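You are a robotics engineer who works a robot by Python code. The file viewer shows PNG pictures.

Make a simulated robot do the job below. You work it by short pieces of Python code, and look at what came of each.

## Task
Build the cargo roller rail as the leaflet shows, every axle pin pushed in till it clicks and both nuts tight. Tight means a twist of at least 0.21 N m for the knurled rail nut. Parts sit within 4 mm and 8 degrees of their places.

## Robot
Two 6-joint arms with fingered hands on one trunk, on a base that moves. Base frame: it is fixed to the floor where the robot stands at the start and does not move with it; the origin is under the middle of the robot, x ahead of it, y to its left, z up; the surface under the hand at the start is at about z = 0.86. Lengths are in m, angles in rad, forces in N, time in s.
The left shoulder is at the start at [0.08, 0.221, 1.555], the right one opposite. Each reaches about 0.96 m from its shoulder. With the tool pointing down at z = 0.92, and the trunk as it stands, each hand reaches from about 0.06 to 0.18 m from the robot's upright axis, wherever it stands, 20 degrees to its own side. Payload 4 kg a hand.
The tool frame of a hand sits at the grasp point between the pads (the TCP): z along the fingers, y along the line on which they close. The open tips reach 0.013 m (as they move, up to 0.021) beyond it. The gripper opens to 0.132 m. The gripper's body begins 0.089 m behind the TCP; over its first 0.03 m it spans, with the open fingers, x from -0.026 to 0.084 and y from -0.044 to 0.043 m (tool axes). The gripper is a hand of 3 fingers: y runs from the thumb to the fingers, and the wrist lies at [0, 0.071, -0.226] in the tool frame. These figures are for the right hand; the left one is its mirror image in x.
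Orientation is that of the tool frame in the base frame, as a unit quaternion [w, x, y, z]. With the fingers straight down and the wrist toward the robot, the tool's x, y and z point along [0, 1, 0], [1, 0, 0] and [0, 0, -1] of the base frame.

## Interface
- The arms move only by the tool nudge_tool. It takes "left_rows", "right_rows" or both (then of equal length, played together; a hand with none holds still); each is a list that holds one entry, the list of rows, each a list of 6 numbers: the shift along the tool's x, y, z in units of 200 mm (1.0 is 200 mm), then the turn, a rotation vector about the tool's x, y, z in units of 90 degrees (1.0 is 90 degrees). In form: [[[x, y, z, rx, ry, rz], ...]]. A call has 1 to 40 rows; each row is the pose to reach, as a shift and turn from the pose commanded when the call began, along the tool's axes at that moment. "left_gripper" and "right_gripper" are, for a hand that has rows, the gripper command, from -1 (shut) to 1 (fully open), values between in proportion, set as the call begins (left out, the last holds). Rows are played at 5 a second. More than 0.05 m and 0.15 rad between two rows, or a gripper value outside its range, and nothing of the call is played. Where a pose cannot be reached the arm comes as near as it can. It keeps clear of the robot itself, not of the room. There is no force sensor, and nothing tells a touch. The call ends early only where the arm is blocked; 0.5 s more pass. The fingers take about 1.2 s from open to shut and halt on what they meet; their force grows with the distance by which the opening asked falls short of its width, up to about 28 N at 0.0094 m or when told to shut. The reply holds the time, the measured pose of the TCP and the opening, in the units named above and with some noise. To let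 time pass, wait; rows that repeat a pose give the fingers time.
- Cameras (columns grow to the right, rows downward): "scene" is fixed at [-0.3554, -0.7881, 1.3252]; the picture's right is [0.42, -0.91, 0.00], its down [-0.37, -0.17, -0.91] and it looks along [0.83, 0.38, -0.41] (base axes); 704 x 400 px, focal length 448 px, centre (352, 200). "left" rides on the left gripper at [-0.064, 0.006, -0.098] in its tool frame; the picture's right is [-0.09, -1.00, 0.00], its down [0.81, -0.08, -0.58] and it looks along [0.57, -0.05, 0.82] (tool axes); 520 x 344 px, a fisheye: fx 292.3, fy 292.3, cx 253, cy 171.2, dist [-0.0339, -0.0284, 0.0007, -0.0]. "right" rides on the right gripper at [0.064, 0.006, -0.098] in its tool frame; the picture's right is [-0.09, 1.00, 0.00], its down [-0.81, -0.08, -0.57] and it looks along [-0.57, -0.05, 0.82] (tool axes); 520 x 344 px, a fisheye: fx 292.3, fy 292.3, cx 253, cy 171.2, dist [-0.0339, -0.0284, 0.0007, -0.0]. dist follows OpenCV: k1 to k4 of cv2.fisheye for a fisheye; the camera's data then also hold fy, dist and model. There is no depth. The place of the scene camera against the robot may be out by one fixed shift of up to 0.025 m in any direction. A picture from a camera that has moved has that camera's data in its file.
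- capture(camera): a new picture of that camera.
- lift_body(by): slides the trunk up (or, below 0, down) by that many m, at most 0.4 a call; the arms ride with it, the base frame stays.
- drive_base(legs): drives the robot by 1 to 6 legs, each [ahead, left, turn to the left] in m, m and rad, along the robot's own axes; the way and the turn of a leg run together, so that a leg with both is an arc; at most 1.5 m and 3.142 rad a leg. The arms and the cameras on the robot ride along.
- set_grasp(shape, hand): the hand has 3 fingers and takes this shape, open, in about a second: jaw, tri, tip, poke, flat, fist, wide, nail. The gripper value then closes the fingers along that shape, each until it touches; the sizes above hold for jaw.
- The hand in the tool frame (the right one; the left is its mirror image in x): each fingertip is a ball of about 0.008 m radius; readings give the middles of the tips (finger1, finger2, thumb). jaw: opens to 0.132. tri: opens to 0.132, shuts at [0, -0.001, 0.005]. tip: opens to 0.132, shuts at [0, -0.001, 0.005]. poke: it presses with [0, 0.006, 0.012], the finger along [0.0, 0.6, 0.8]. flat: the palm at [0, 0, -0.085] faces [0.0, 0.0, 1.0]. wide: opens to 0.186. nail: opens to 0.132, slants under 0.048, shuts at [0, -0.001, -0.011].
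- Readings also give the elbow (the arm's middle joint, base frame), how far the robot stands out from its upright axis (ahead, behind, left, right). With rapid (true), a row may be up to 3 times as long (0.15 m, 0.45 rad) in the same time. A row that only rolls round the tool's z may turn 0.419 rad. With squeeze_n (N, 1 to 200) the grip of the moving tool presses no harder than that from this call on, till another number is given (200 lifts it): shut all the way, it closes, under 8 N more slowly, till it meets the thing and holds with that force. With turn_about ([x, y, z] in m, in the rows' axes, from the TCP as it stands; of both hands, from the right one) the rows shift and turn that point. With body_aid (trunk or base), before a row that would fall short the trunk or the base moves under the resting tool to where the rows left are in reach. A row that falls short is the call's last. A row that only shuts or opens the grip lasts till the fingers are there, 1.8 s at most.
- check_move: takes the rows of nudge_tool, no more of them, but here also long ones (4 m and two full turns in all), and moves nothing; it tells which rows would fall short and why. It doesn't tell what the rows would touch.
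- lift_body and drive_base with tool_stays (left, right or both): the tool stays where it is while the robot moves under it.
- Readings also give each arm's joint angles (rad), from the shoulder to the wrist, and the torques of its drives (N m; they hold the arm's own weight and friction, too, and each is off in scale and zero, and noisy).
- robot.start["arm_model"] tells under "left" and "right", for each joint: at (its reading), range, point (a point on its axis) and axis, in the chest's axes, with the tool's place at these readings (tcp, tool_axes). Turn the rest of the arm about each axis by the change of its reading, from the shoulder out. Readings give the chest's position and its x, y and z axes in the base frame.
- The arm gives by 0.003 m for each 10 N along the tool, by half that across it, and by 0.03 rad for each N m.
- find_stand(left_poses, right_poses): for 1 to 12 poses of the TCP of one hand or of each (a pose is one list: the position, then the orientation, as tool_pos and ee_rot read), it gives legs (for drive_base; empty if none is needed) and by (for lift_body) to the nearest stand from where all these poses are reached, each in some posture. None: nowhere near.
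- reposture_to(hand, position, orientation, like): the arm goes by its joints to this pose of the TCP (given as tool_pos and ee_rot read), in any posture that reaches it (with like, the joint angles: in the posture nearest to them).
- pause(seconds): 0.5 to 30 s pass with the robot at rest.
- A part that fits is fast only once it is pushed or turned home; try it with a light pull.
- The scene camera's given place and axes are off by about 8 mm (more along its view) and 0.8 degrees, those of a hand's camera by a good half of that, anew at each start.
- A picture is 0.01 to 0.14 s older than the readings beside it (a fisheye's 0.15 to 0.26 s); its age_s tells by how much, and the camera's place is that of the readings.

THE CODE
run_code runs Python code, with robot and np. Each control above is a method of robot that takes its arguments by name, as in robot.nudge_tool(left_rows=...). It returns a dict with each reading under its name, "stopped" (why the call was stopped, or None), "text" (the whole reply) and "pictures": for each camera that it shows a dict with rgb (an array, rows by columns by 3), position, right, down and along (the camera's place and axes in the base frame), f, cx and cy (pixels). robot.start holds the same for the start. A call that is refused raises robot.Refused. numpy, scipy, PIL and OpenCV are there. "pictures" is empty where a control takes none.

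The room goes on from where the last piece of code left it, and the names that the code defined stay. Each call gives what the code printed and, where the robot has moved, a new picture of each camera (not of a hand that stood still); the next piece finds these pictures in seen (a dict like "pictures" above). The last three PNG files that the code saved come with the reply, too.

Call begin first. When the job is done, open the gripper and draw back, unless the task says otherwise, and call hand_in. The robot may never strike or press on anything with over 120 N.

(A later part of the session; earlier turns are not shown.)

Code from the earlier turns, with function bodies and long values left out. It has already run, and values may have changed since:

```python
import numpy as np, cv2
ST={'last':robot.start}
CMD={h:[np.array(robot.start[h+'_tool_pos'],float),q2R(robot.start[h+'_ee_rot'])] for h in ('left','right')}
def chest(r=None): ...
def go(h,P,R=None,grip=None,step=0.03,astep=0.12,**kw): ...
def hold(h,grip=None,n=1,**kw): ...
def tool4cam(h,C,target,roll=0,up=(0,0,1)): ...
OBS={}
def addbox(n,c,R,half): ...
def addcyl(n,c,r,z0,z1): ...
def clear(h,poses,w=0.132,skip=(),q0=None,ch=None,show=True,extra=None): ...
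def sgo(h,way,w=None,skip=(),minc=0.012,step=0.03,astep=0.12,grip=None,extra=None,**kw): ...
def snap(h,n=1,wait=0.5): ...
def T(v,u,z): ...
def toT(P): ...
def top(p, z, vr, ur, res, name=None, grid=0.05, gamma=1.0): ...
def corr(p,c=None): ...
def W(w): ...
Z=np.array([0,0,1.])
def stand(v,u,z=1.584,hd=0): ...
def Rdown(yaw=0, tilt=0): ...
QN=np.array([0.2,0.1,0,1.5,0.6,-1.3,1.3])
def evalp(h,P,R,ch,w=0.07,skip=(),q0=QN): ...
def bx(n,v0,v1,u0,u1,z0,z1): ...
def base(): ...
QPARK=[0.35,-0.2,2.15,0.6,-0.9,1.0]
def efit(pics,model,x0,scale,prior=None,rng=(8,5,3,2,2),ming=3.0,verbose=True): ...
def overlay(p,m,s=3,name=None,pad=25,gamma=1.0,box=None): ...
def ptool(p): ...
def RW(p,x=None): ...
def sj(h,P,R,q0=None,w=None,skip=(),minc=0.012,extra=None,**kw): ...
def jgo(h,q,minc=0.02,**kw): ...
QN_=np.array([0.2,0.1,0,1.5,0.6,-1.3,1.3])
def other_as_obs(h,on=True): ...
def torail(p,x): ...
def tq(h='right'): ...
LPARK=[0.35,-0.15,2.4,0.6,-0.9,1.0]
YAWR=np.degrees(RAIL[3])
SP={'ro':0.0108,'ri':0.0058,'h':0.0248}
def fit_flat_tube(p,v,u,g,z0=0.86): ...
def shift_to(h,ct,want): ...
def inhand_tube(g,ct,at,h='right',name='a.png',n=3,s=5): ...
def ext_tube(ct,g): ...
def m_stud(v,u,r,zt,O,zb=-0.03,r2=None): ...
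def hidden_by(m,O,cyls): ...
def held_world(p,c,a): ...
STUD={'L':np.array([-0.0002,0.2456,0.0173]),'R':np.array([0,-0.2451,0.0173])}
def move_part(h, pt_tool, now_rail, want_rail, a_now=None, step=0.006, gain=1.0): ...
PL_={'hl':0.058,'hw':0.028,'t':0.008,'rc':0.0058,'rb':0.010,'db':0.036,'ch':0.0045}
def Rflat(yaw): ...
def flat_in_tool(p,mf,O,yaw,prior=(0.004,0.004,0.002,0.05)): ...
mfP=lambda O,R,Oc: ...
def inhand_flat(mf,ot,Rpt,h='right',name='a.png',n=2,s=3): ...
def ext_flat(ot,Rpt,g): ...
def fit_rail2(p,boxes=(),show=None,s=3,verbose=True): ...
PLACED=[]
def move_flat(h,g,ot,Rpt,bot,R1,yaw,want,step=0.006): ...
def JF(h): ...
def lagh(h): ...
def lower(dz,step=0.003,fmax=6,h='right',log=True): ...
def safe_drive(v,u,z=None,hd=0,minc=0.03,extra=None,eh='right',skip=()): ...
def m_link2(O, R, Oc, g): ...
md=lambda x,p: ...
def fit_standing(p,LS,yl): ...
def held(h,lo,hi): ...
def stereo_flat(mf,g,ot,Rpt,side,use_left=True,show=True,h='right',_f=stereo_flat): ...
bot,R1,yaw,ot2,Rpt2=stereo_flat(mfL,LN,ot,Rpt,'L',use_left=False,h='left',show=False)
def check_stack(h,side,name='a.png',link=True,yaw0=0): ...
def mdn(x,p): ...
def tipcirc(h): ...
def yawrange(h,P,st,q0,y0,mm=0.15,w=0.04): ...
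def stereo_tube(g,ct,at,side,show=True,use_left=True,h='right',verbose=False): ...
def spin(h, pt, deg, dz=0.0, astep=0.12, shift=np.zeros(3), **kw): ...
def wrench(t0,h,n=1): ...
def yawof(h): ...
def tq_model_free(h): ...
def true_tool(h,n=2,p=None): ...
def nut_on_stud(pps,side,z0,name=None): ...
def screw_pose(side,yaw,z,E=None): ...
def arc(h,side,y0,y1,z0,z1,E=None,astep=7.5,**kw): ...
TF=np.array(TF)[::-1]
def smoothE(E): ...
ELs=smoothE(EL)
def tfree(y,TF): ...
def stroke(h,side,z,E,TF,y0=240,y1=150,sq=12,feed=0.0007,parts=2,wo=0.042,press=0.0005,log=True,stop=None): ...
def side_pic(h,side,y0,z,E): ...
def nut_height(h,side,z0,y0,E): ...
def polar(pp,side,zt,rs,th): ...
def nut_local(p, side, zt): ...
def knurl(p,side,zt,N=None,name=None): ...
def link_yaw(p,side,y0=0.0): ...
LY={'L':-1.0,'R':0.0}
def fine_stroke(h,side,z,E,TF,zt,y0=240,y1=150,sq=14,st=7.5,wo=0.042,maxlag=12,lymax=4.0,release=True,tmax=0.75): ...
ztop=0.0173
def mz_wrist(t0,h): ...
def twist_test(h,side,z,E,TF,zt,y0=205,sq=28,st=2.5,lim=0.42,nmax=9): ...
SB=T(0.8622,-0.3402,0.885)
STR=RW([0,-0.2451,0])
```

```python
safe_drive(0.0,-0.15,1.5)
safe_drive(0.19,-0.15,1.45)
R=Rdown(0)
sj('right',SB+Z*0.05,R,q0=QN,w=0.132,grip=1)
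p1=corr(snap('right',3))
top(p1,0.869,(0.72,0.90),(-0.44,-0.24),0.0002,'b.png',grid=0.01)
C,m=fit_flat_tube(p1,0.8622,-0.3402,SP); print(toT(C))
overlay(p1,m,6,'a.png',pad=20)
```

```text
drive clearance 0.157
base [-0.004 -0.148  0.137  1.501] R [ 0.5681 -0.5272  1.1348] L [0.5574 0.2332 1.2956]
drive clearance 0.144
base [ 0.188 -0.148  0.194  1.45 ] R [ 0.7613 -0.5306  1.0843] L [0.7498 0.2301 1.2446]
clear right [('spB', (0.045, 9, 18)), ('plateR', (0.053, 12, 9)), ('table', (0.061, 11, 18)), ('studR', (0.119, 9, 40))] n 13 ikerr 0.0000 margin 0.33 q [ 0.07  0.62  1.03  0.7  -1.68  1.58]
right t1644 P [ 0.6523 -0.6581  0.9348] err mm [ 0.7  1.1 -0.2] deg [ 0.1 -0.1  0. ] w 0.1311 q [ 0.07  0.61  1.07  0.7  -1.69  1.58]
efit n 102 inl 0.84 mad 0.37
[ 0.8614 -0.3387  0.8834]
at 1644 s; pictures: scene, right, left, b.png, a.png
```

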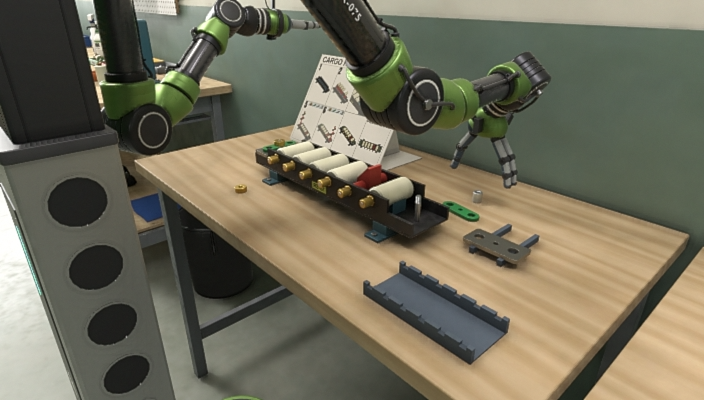

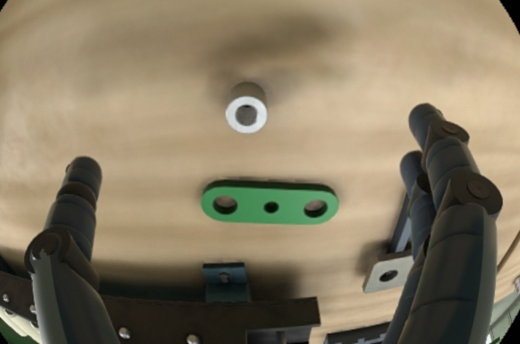

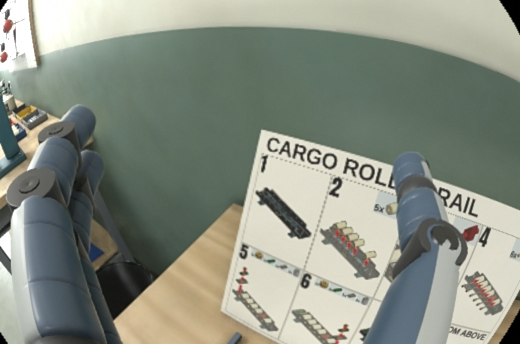

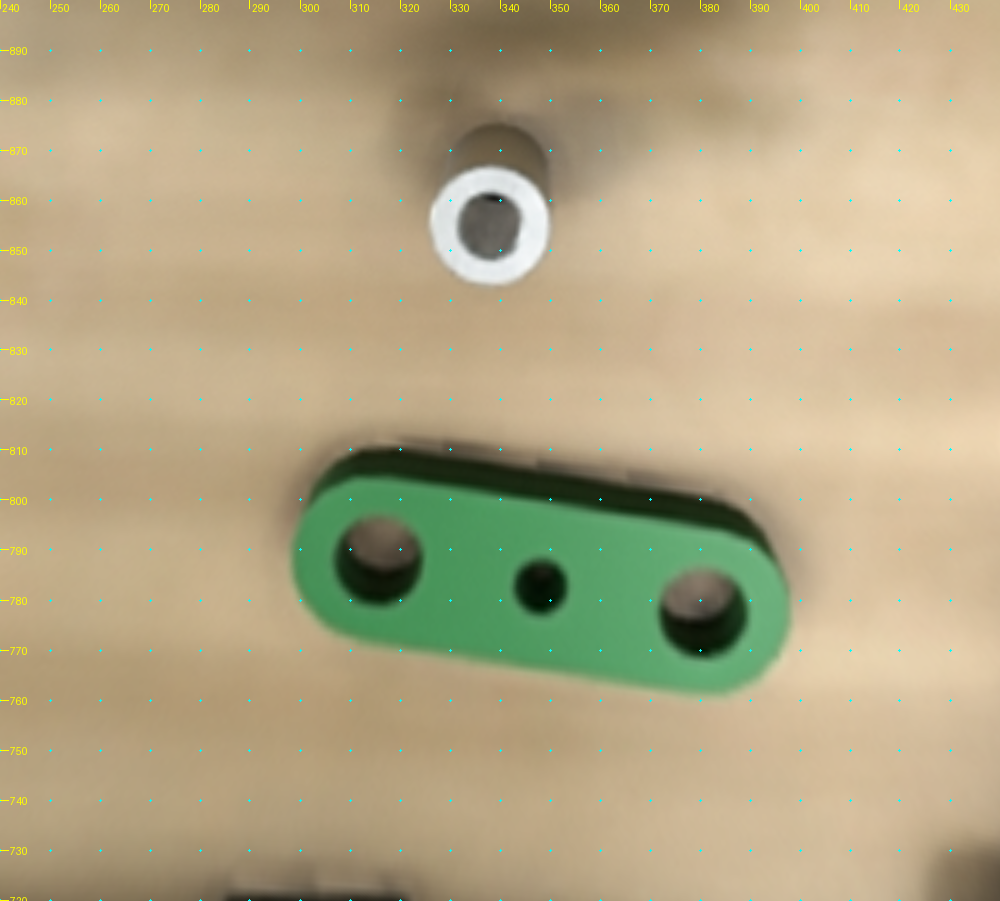

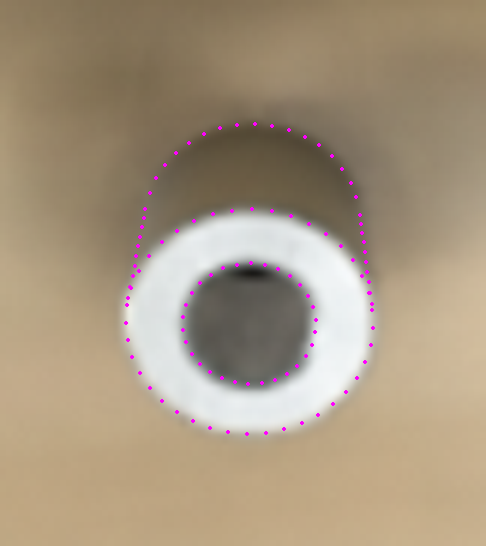

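```python
LR=T(0.7828,-0.348,0.869); addbox('linkR',LR-Z*0.0045,Rflat(80.8),np.array([0.0505,0.017,0.0045]))
Pt,Rt_=ptool(p1); ct=Rt_.T@(C-Pt)
Pg=shift_to('right',ct,[0,0.0015,0.008])
hold('right',W(0.036),4,quiet=True)
sgo('right',[(np.r_[Pg[:2],CMD['right'][0][2]-0.01],R),(Pg,R)],w=0.036,minc=0.003,step=0.01,quiet=True)
p3=corr(snap('right',2)); C,m=fit_flat_tube(p3,*toT(C)[:2],SP); Pt,Rt_=ptool(p3); ct=Rt_.T@(C-Pt); print(ct)
sgo('right',[(shift_to('right',ct,[0,0.0015,-0.0035]),R)],w=0.036,minc=0.003,step=0.006,quiet=True)
p3=corr(snap('right',2)); C,m=fit_flat_tube(p3,*toT(C)[:2],SP); Pt,Rt_=ptool(p3); ct=Rt_.T@(C-Pt); print(ct)
assert np.abs(ct-[0,0.0015,-0.0035]).max()<0.002
hold('right',-1,5,squeeze_n=10,quiet=True); held('right',0.008,0.02)
OBS.pop('spB',None)
go('right',CMD['right'][0]+Z*0.04,R,step=0.008,quiet=True)
ct,at,p=inhand_tube(SP,ct,np.array([0,0,-1.]))
EX=ext_tube(ct,SP)
sgo('right',[(T(0.83,-0.35,0.99),Rdown(0))],w=0.02,extra=EX,quiet=True)
safe_drive(0.0,-0.19,1.5,extra=EX,minc=0.01); held('right',0.008,0.02)
sgo('right',[(STR+Z*0.065,Rdown(0))],w=0.02,extra=EX,quiet=True)
ct,at,p=inhand_tube(SP,ct,at)
```

```text
clear right [('spB', (0.007, 5, 0)), ('table', (0.019, 5, 18)), ('linkR', (0.045, 5, 9)), ('plateR', (0.052, 5, 12))] n 6 ikerr 0.0000 margin 0.34 q [ 0.07  0.63  0.9   0.7  -1.58  1.49]
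efit n 96 inl 0.70 mad 0.56
[-0.001   0.001   0.0088]
clear right [('table', (0.006, 2, 18)), ('spB', (0.006, 2, 0)), ('linkR', (0.042, 2, 9)), ('plateR', (0.049, 2, 13))] n 3 ikerr 0.0000 margin 0.44 q [ 0.06  0.63  0.85  0.7  -1.55  1.47]
efit n 102 inl 0.65 mad 0.53
[ 0.0011  0.0014 -0.0038]
efit n 93 inl 0.72 mad 0.35
in tool [ 2.3  1.7 -5.8] tilt deg [1.  2.1] pic 390
clear right [('table', (0.06, 0, 35)), ('linkR', (0.069, 0, 35)), ('plateR', (0.078, 0, 9)), ('studR', (0.128, 0, 42))] n 3 ikerr 0.0000 margin 0.15 q [ 0.09  0.54  1.34  0.73 -1.86  1.71]
drive clearance 0.034
base [ 0.007 -0.195 -0.207  1.499] R [ 0.6433 -0.3906  1.0395] L [0.5629 0.1905 1.2944]
clear right [('studR', (0.023, 2, 35)), ('R5', (0.051, 2, 18)), ('bw', (0.058, 2, 35)), ('fw', (0.06, 2, 18))] n 3 ikerr 0.0000 margin 0.18 q [ 0.02  0.47  1.33  0.71 -1.75  1.71]
efit n 85 inl 0.72 mad 0.44
in tool [ 2.3  1.9 -5.6] tilt deg [1.2 3.2] pic 391
at 1661 s; pictures: scene, right, left, a.png
```

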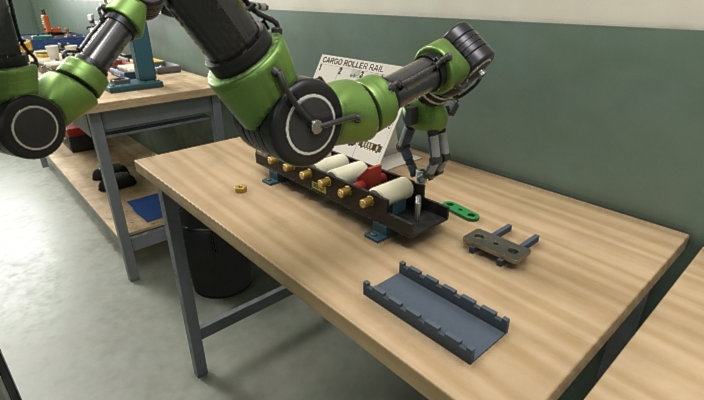

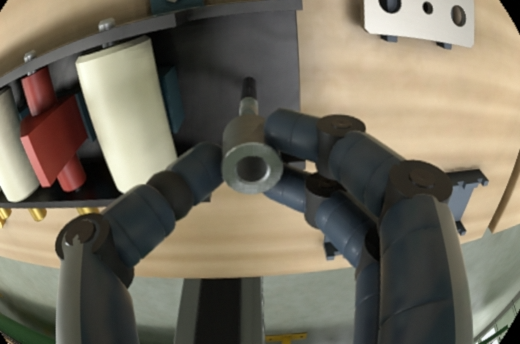

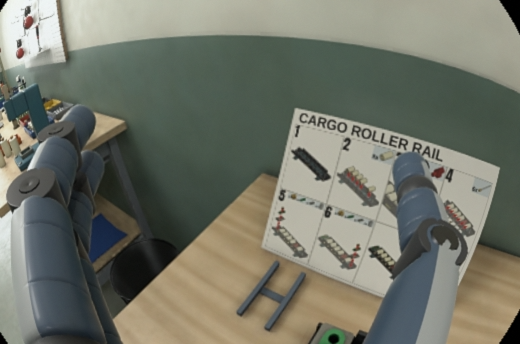

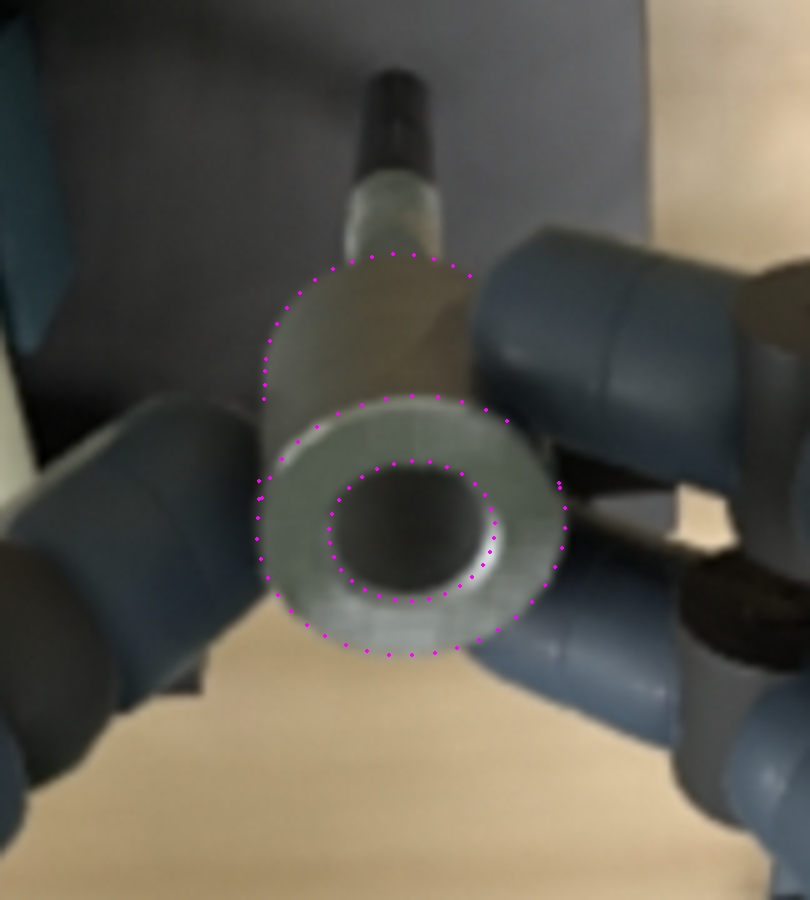

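```python
other_as_obs('right',True)
PL,RL_=tool4cam('left',RW([-0.20,-0.245+0.14,0.075]),STR+Z*0.02,40,up=Z)
print(evalp('left',PL,RL_,chest(),w=0.132,q0=QN_))
sj('left',PL,RL_,q0=QN_,w=0.132,minc=0.02)
other_as_obs('right',False)
pr=corr(snap('right',3)); pl=corr(snap('left',3))
pr_,pl_=torail(pr,fit_rail2(pr,PLACED,show='c.png')),torail(pl,fit_rail2(pl,PLACED))
Cw,aw=held_world(pr,ct,at); Cw=Cw+(pr_['position']-pr['position'])
cy=[(Cw-aw*(SP['h']+0.001),Cw+aw*0.001,SP['ro']+0.001)]
mds=lambda x,p: hidden_by(m_stud(x[0],x[1],0.0049,x[2],p['position'],zb=-0.02 if p['cam']=='right' else 0.0),p['position'],cy)
xs=efit([pr_,pl_],mds,[0,-0.2451,0.0173],[0.001]*3,prior=[0.001,0.002,0.001],rng=(3,2,1.5)); print(xs)
overlay(pr_,mds(xs,pr_),6,'a.png',pad=25,gamma=0.8);overlay(pl_,mds(xs,pl_),7,'b.png',pad=35,gamma=0.8)
```

```text
(array([-0.24,  0.05,  1.18,  1.42, -1.19, -1.07]), np.float64(0.81), 0.05)
clear left [('H3', (0.046, 19, 34)), ('H5', (0.047, 18, 19)), ('H4', (0.05, 20, 8)), ('table', (0.051, 20, 34))] n 21 ikerr 0.0000 margin 0.19 q [-0.24  0.05  1.18  1.42 -1.19 -1.07]
left t1666 P [ 0.3629 -0.4644  0.9844] err mm [-0.8 -0.3 -0.7] deg [0.2 0.2 0. ] w 0.1308 q [-0.24  0.04  1.2   1.42 -1.2  -1.06]
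efit n 100 inl 0.84 mad 0.32
rail seen - model [-0.5 -0.2 -2.5  0.3]
efit n 94 inl 0.85 mad 0.26
rail seen - model [-0.7  0.7 -2.5 -0.8]
efit n 84 inl 0.71 mad 0.39
[-0.0009 -0.245   0.0163]
at 1667 s; pictures: scene, left, c.png, a.png, b.png
```

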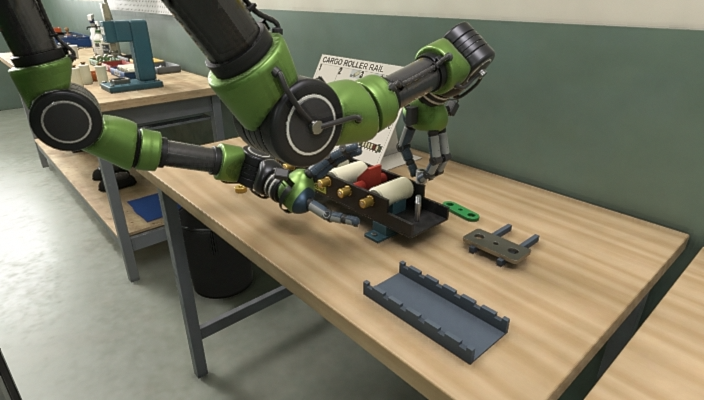

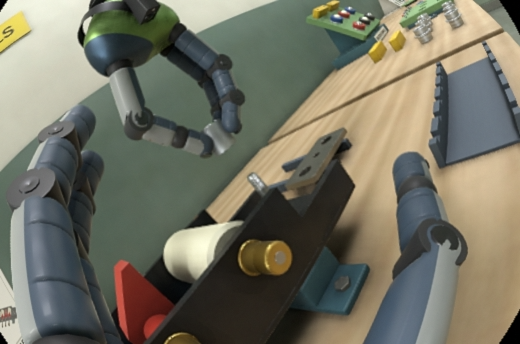

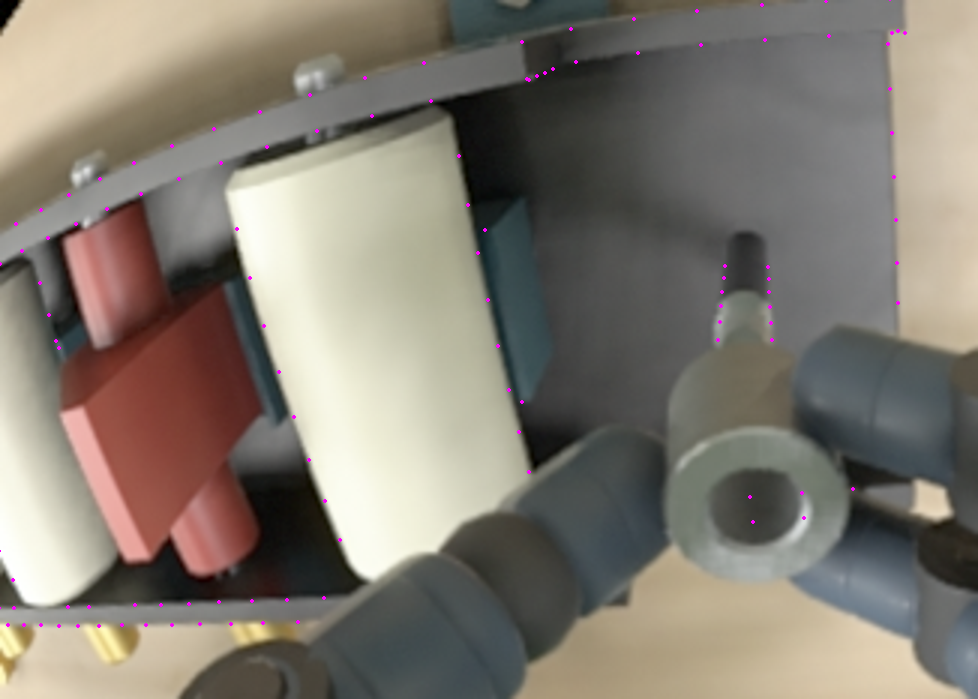

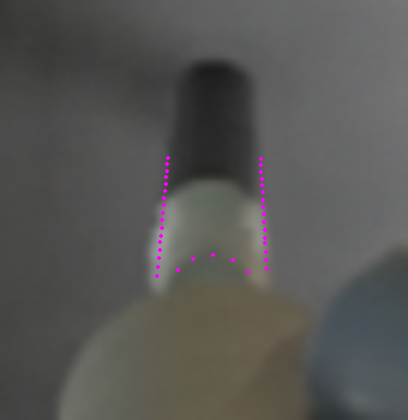

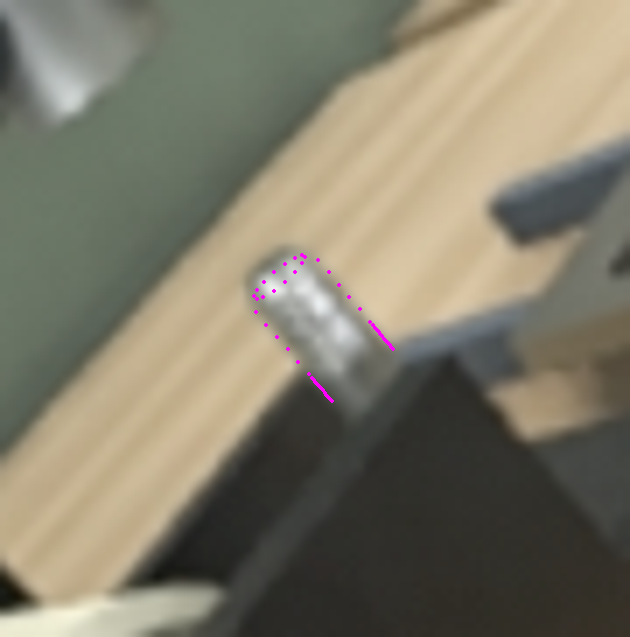

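```python
STUD['R']=np.array([-0.0002,-0.2450,0.0173])
top_,bot_,ct,at,a=stereo_tube(SP,ct,at,'R',show=False)
move_part('right',ct-at*SP['h'],bot_,STUD['R']+[0,0,0.004],a)
top_,bot_,ct,at,a=stereo_tube(SP,ct,at,'R',show=False)
move_part('right',ct-at*SP['h'],bot_,bot_+(STUD['R']+[0,0,0.003]-bot_)*0.8)
top_,bot_,ct,at,a=stereo_tube(SP,ct,at,'R')
if np.abs((bot_-STUD['R'])[:2]).max()<0.0009:
    ok=lower(0.012,fmax=4)
    top_,bot_,ct2,at2,a=stereo_tube(SP,ct,at,'R'); print(ct,ct2)
```

```text
1 top-stud [ 3.9 -2.2 55.4] bottom-stud [ 3.5 -0.8 30.6] tilt [ 1.  -3.2]
2 top-stud [ 3.7 -2.2 55. ] bottom-stud [ 3.3 -0.8 30.3] tilt [ 0.9 -3.3]
1 top-stud [ 0.2 -0.1 28.1] bottom-stud [ 0.  -0.6  3.3] tilt [0.3 1.1]
2 top-stud [ 0.3 -0.1 28.3] bottom-stud [ 0.1 -0.7  3.5] tilt [0.4 1.2]
1 top-stud [-0.4  1.5 27.4] bottom-stud [-0.3  0.4  2.6] tilt [-0.1  2.5]
2 top-stud [-0.4  1.5 27.3] bottom-stud [-0.4  0.4  2.5] tilt [0.  2.4]
3.0 [-0.7 -0.5  0.2] [-1.2 -0.9  0.4]
6.0 [ 0.6  0.3 -1.6] [1.1 0.2 0.5]
9.0 [ 0.5  0.3 -1.7] [-0.7 -0.9  0.4]
12.0 [ 0.1 -0.1 -1. ] [ 0.2  0.3 -0.5]
1 top-stud [ 0.1  1.2 16.6] bottom-stud [ 0.   0.4 -8.2] tilt [0.3 1.9]
2 top-stud [-0.1  1.2 16.1] bottom-stud [-0.2  0.3 -8.7] tilt [0.2 1.9]
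[ 0.0021  0.001  -0.0054] [ 0.0023  0.0012 -0.0058]
at 1676 s; pictures: scene, right, a.png, b.png
```

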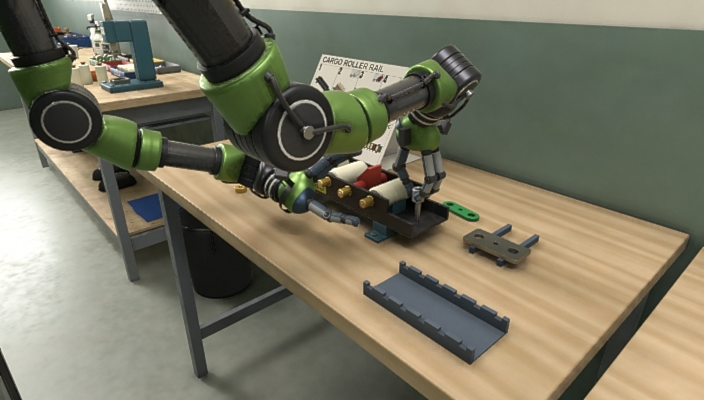

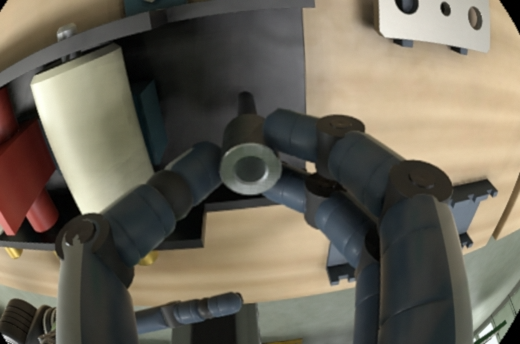

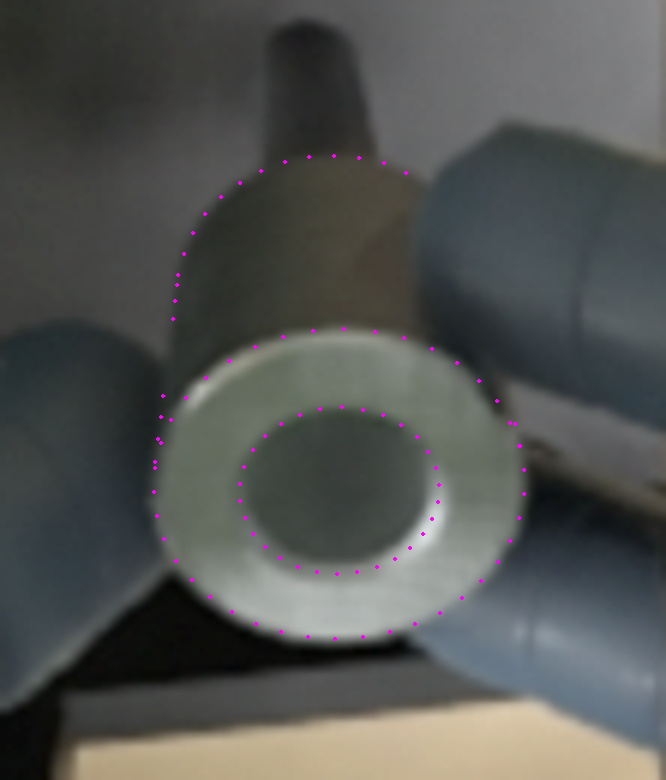

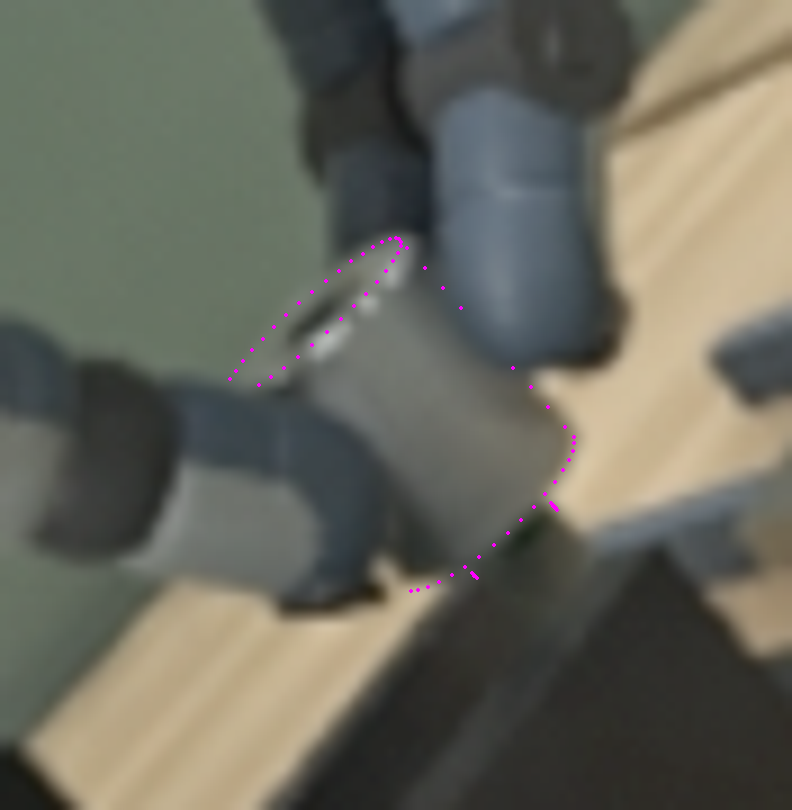

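```python
ct,at=ct2,at2
move_part('right',ct-at*SP['h'],bot_,np.r_[STUD['R'][:2],bot_[2]],a,gain=1.2)
P,R=CMD['right']; print(np.round(np.degrees(toT(R[:,2])),1))
clear('right',[(P-Z*0.046,R)],0.022,skip=('studR',))
ok=lower(0.042,step=0.007,fmax=5)
if ok: ok=lower(0.006,step=0.001,fmax=2.5)
top_,bot_,ct2,at2,a=stereo_tube(SP,ct,at,'R',use_left=False)
print(top_,bot_)
if bot_[2]<-0.0355:
    hold('right',W(0.022),4,quiet=True)
    go('right',CMD['right'][0]+Z*0.075,step=0.012,quiet=True)
    hold('right',1,2,quiet=True)
    go('right',CMD['right'][0]+Z*0.03,quiet=True)
    addcyl('spR',RW([0,-0.245,0])[:2],0.011,0.89,0.92)
```

```text
[  1.2  -1.  -57.3]
clear right [('R5', (-0.001, 0, 24)), ('floor', (0.004, 0, 18)), ('V5-1', (0.005, 0, 21)), ('P5', (0.018, 0, 24))] n 1 ikerr 0.0000 margin 0.45 q [ 0.01  0.44  1.13  0.68 -1.56  1.56]
7.0 [0.1 0.3 0.8] [-0.5  0.4 -0.6]
14.0 [-0.2  0.6 -0.3] [ 0.1 -0.  -0.2]
21.0 [ 0.1  0.4 -0.3] [ 0.3 -0.9 -0.1]
28.0 [-0.6 -0.1 -0.5] [-1.2  0.4  0. ]
35.0 [-0.3  0.1 -1.1] [-0.5 -0.3 -0.7]
42.0 [-0.3  0.6 -0.9] [ 1.1 -0.1  0.3]
1.0 [ 0.4 -1.   0.6] [-0.1  0.1  0. ]
2.0 [-0.4 -1.5  0.7] [ 0.2  0.1 -1.5]
3.0 [ 0.  -0.9 -0.9] [ 0.3  0.  -2.1]
4.0 [ 0.5 -0.2 -1.2] [-1.3  0.8 -2.1]
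5.0 [ 0.5 -0.9 -1.7] [-1.3  0.7 -2.9]
6.0 [ 0.  -0.2 -3.4] [-1.2  0.7 -3.6]
force!
1 top-stud [  1.5  -0.2 -28.2] bottom-stud [  1.    0.1 -53. ] tilt [ 1.2 -0.6]
[ 0.0013 -0.2452 -0.0109] [ 0.0008 -0.2449 -0.0357]
at 1692 s; pictures: scene, right, a.png
```

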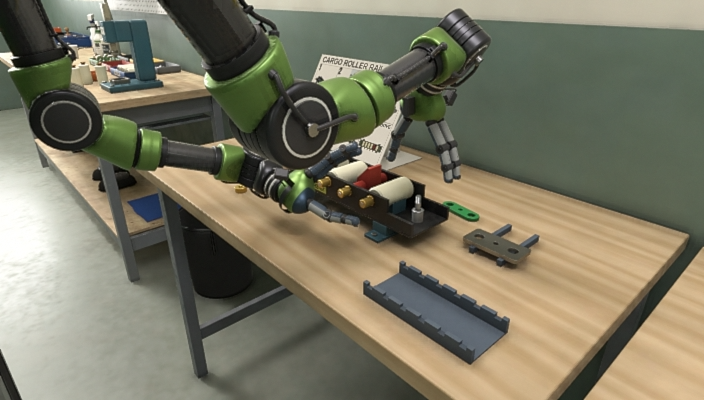

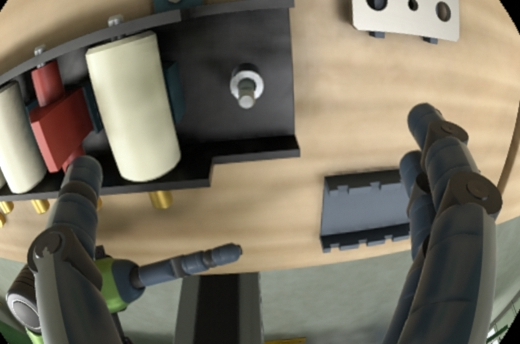

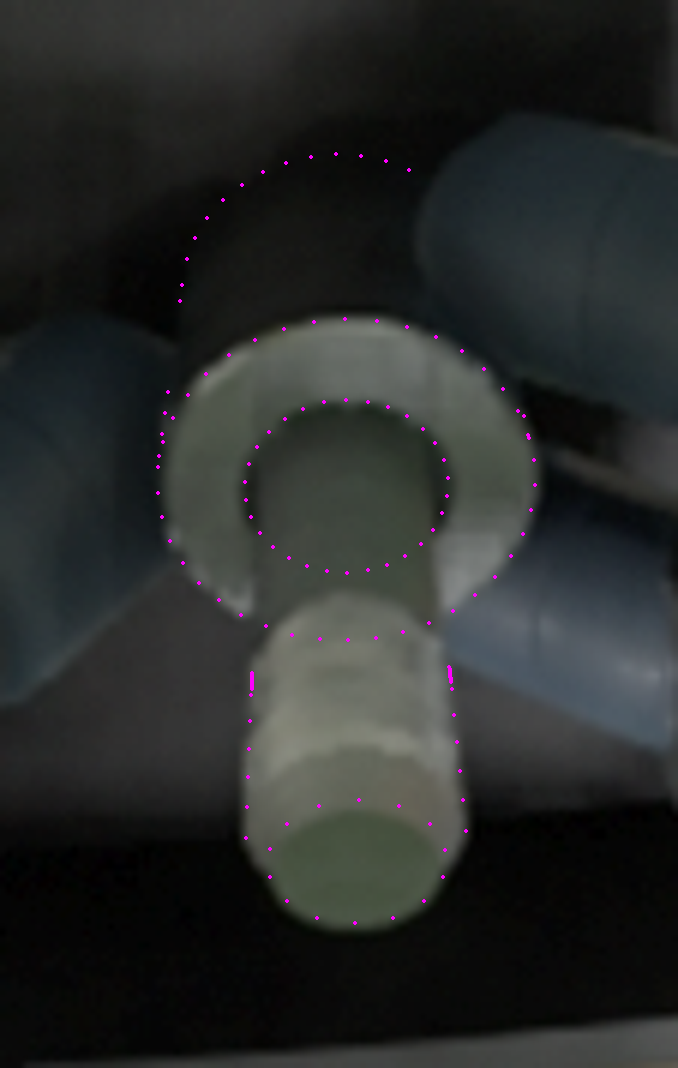

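```python
other_as_obs('right',True); jgo('left',LPARK); other_as_obs('right',False)
PRc=T(0.69,-0.49,0.8812)
print([evalp('right',PRc+Z*dz,Rdown(0),stand(0.06,-0.22,1.48),w=0.13,q0=QN,skip=('plateR',)) for dz in (0.11,0.0)])
safe_drive(0.06,-0.22,1.48,minc=0.02)
sgo('right',[(PRc+Z*0.13+T(0,0.05,0),Rdown(0,8)),(PRc+Z*0.045,Rdown(0))],w=0.132)
p1=corr(snap('right',3))
top(p1,0.8812,(0.63,0.78),(-0.58,-0.40),0.0002,'b.png',grid=0.01)
```

```text
clear left [('H5', (0.047, 0, 19)), ('H3', (0.048, 0, 34)), ('oh12', (0.048, 6, 18)), ('oh11', (0.051, 5, 18))] n 20 ikerr 0.0000 margin 0.17 q [ 0.35 -0.15  2.4   0.6  -0.9   1.  ]
left t1696 P [ 0.5918 -0.0544  1.2944] err mm [-0.6  0.8 -0.1] deg [0.5 0.1 0.1] w 0.1308 q [ 0.36 -0.16  2.41  0.6  -0.91  1.  ]
[(array([ 0.21,  0.54,  1.25,  0.72, -1.88,  1.55]), np.float64(0.13), 0.065), (array([ 0.21,  0.56,  0.89,  0.68, -1.62,  1.33]), np.float64(0.39), 0.008)]
drive clearance 0.025
base [ 0.058 -0.216  0.194  1.481] R [ 0.6796 -0.3757  0.9971] L [0.6174 0.1631 1.274 ]
clear right [('bwl', (0.021, 5, 18)), ('plateR', (0.029, 6, 18)), ('floor', (0.033, 6, 18)), ('bw', (0.039, 0, 18))] n 7 ikerr 0.0000 margin 0.20 q [ 0.22  0.54  1.07  0.69 -1.74  1.42]
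right t1702 P [ 0.432  -0.7251  0.9248] err mm [-1.6  1.7 -1.4] deg [-0.  -0.1 -0.1] w 0.132 q [ 0.22  0.51  1.11  0.69 -1.74  1.43]
at 1702 s; pictures: scene, right, left, b.png
```

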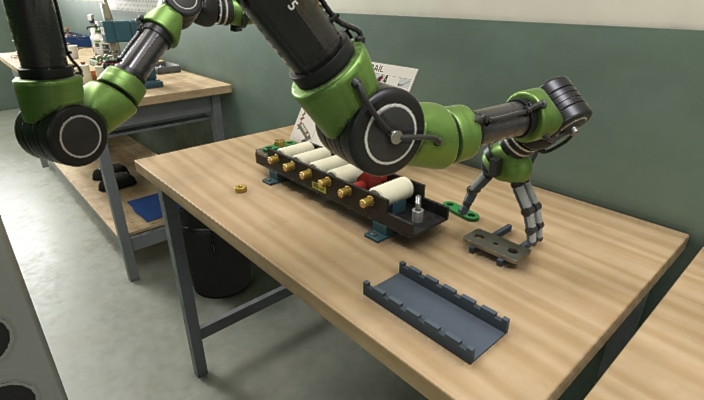

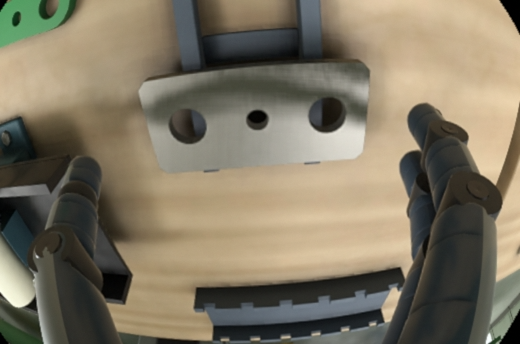

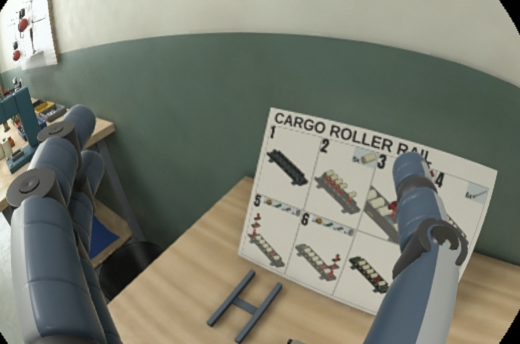

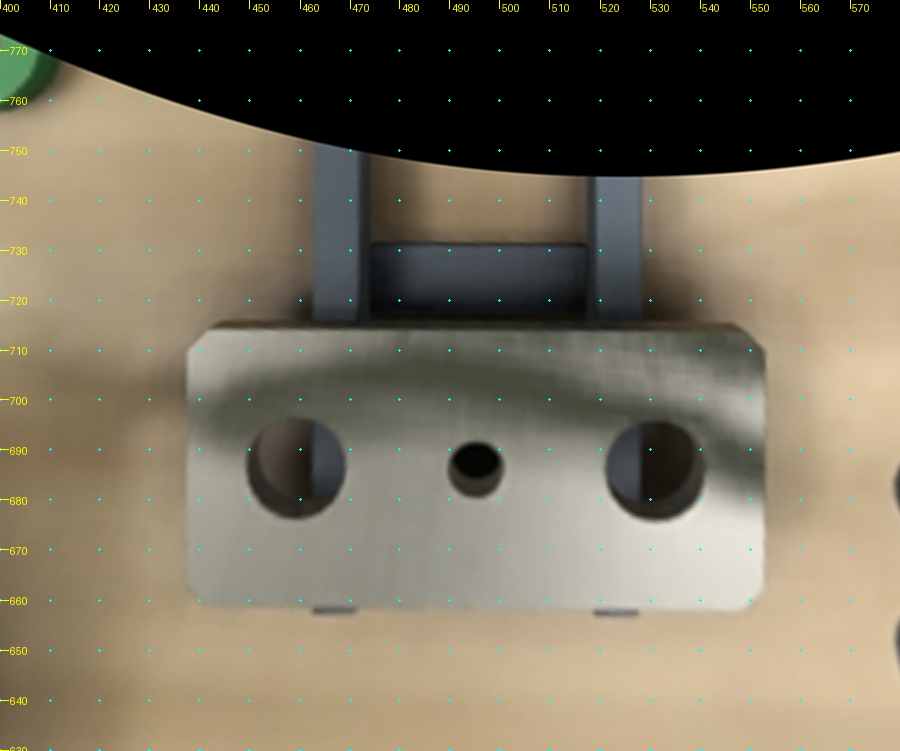

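```python
O,yawp,ot,Rpt,m=flat_in_tool(p1,mfP,T(0.686,-0.4952,0.8812),89.6); print(toT(O),yawp,ot)
R=Rdown(yawp-90)
Pg=shift_to('right',ot,[0,-0.0005,0.014])
sgo('right',[(np.r_[Pg[:2],CMD['right'][0][2]-0.01],R),(Pg,R)],w=0.132,minc=0.004,step=0.01,skip=('plateR',),quiet=True)
p=corr(snap('right',2)); O,yawp,ot,Rpt,m=flat_in_tool(p,mfP,O,yawp); print(toT(O),yawp,ot)
Pg=shift_to('right',ot,[0,-0.0005,0.0005]); R=Rdown(yawp-90)
sgo('right',[(np.r_[Pg[:2],CMD['right'][0][2]-0.002],R),(Pg,R)],w=0.132,minc=0.003,step=0.006,skip=('plateR',),quiet=True)
p=corr(snap('right',2)); O,yawp,ot,Rpt,m=flat_in_tool(p,mfP,O,yawp); print(toT(O),yawp,ot)
if abs(ot[2]-0.0005)>0.0008:
    go('right',shift_to('right',ot,[0,-0.0005,0.0005]),quiet=True)
    p=corr(snap('right',2)); O,yawp,ot,Rpt,m=flat_in_tool(p,mfP,O,yawp); print(toT(O),yawp,ot)
assert np.abs(ot-[0,0,0.0005]).max()<0.0018
hold('right',-1,5,squeeze_n=24,quiet=True); held('right',0.105,0.116)
go('right',CMD['right'][0]+Z*0.012,step=0.004,quiet=True)
ot,Rpt=inhand_flat(mfP,ot,Rpt); print(ST['last']['right_fingertips'])
```

```text
efit n 146 inl 0.97 mad 0.22
[ 0.6859 -0.495   0.8807] 89.65916122409634 [-0.0021  0.0045  0.0441]
clear right [('table', (0.023, 4, 18)), ('bwl', (0.026, 0, 18)), ('floor', (0.028, 4, 18)), ('linkR', (0.069, 4, 18))] n 5 ikerr 0.0000 margin 0.28 q [ 0.23  0.54  0.97  0.68 -1.67  1.36]
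efit n 146 inl 0.97 mad 0.19
[ 0.6868 -0.4946  0.8815] 89.75043365432369 [-0.0002  0.0001  0.0142]
clear right [('table', (0.009, 2, 18)), ('bwl', (0.029, 0, 18)), ('floor', (0.029, 2, 18)), ('linkR', (0.067, 2, 18))] n 3 ikerr 0.0000 margin 0.34 q [ 0.23  0.56  0.91  0.68 -1.63  1.33]
efit n 147 inl 0.94 mad 0.20
[ 0.6874 -0.4949  0.8807] 89.71896002310231 [-0.0006 -0.0004  0.0007]
efit n 134 inl 0.96 mad 0.20
in tool [-0.7  0.7  0.3] up [-0.3 -0.3] long x -0.3 w 0.1126 pic 406
[[0.012, 0.0641, 0.0048], [-0.0121, 0.0639, 0.0061], [-0.0007, -0.0634, 0.0043]]
at 1709 s; pictures: scene, right, a.png
```

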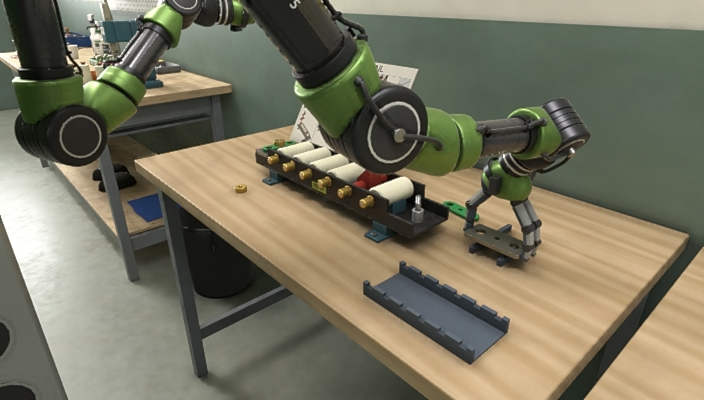

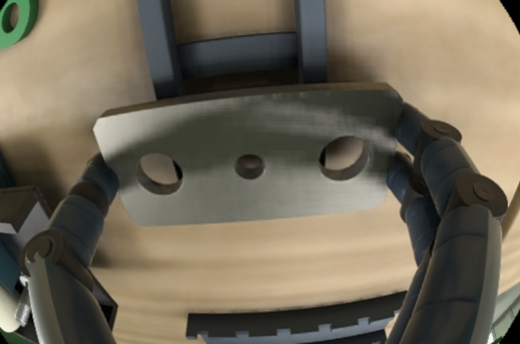

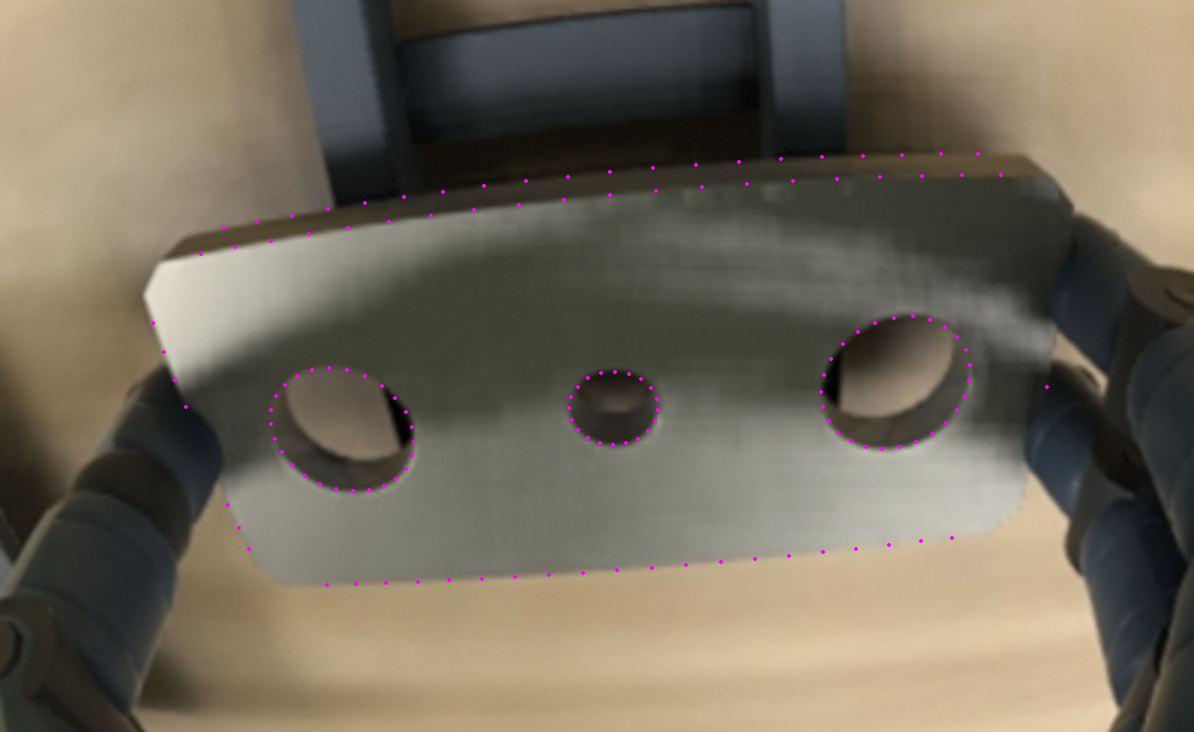

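```python
EX=ext_flat(ot,Rpt,PL_)
bx('plateR',0.655,0.80,-0.53,-0.46,0.86,0.875)
P,R=CMD['right']
sgo('right',[(P+Z*0.07,R),(T(0.67,-0.57,0.995),Rdown(-45))],w=0.112,extra=EX,step=0.02,minc=0.004,quiet=True); held('right',0.105,0.116)
safe_drive(0.03,0.11,1.51,extra=EX,minc=0.012); held('right',0.105,0.116)
R=Rdown(-90+YAWR)
sgo('right',[(STR+Z*0.075+T(0,0.03,0),Rdown(-70)),(STR+Z*0.05,R)],w=0.112,extra=EX,step=0.02,quiet=True)
ot,Rpt=inhand_flat(mfP,ot,Rpt)
bot,R1,yaw,ot,Rpt=stereo_flat(mfP,PL_,ot,Rpt,'R',use_left=False,show=False)
move_flat('right',PL_,ot,Rpt,bot,R1,yaw,STUD['R']+[0,0,0.003])
bot,R1,yaw,ot,Rpt=stereo_flat(mfP,PL_,ot,Rpt,'R',use_left=False)
```

```text
clear right [('plateR', (0.027, 0, 58)), ('table', (0.038, 0, 18)), ('bwl', (0.039, 1, 18)), ('floor', (0.04, 0, 18))] n 11 ikerr 0.0000 margin 0.18 q [ 0.36  0.4   1.49  0.63 -1.56  2.1 ]
drive clearance 0.008
Traceback (most recent call last):
  File "code195", line 5, in <module>
    safe_drive(0.03,0.11,1.51,extra=EX,minc=0.012); held('right',0.105,0.116)
    ~~~~~~~~~~^^^^^^^^^^^^^^^^^^^^^^^^^^^^^^^^^^^^
  File "code153", line 15, in safe_drive
    if worst<minc: raise RuntimeError('drive too close')
                   ^^^^^^^^^^^^^^^^^^^^^^^^^^^^^^^^^^^^^
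RuntimeError: drive too close
at 1712 s; pictures: scene, right
```

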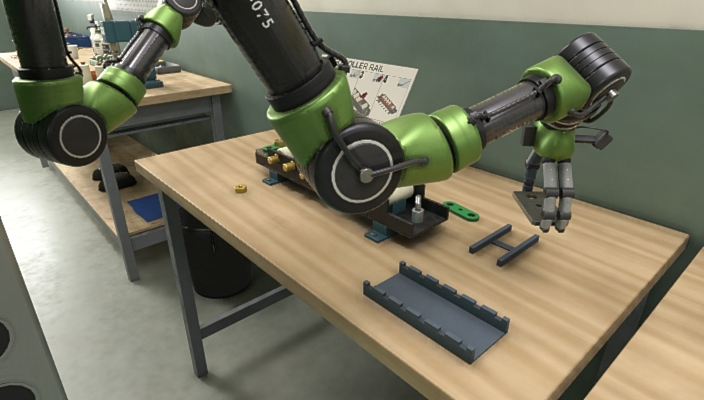

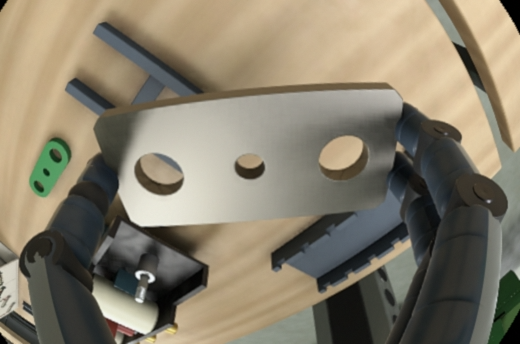

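```python
v0,u0,_,_=base()
safe_drive(v0,u0,1.515,extra=EX)
safe_drive(0.03,0.11,1.515,extra=EX,minc=0.025); held('right',0.105,0.116)
R=Rdown(-90+YAWR)
sgo('right',[(STR+Z*0.075+T(0,0.03,0),Rdown(-70)),(STR+Z*0.05,R)],w=0.112,extra=EX,step=0.02,quiet=True)
ot,Rpt=inhand_flat(mfP,ot,Rpt)
bot,R1,yaw,ot,Rpt=stereo_flat(mfP,PL_,ot,Rpt,'R',use_left=False,show=False)
move_flat('right',PL_,ot,Rpt,bot,R1,yaw,STUD['R']+[0,0,0.003])
bot,R1,yaw,ot,Rpt=stereo_flat(mfP,PL_,ot,Rpt,'R',use_left=False)
```

```text
drive clearance 0.106
base [ 0.058 -0.216  0.194  1.515] R [ 0.6694 -0.5685  1.0284] L [0.6177 0.1623 1.3098]
drive clearance 0.042
base [0.029 0.113 0.366 1.515] R [ 0.6396 -0.2416  1.0279] L [0.5889 0.4914 1.3103]
clear right [('studR', (0.021, 7, 48)), ('fw', (0.026, 7, 38)), ('bw', (0.026, 7, 62)), ('latch', (0.034, 1, 58))] n 8 ikerr 0.0000 margin 0.38 q [ 0.49  0.36  1.41  0.33 -1.15  2.62]
efit n 141 inl 0.94 mad 0.22
in tool [-0.6  0.2 -0.1] up [-0.1  0.1] long x -0.3 w 0.11 pic 407
efit n 110 inl 0.93 mad 0.22
rail seen - model [-0.2 -0.4 -0.3 -0.3]
1 cam: bottom-stud [ 2.   0.2 26.7] tilt [-0.1  0.5] yaw 0.3
efit n 87 inl 0.92 mad 0.20
rail seen - model [ 0.1 -0.6 -1.4 -0.3]
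1 cam: bottom-stud [-0.1  0.7  3.2] tilt [-0.1 -0.2] yaw -0.2
at 1722 s; pictures: scene, right, left, a.png
```

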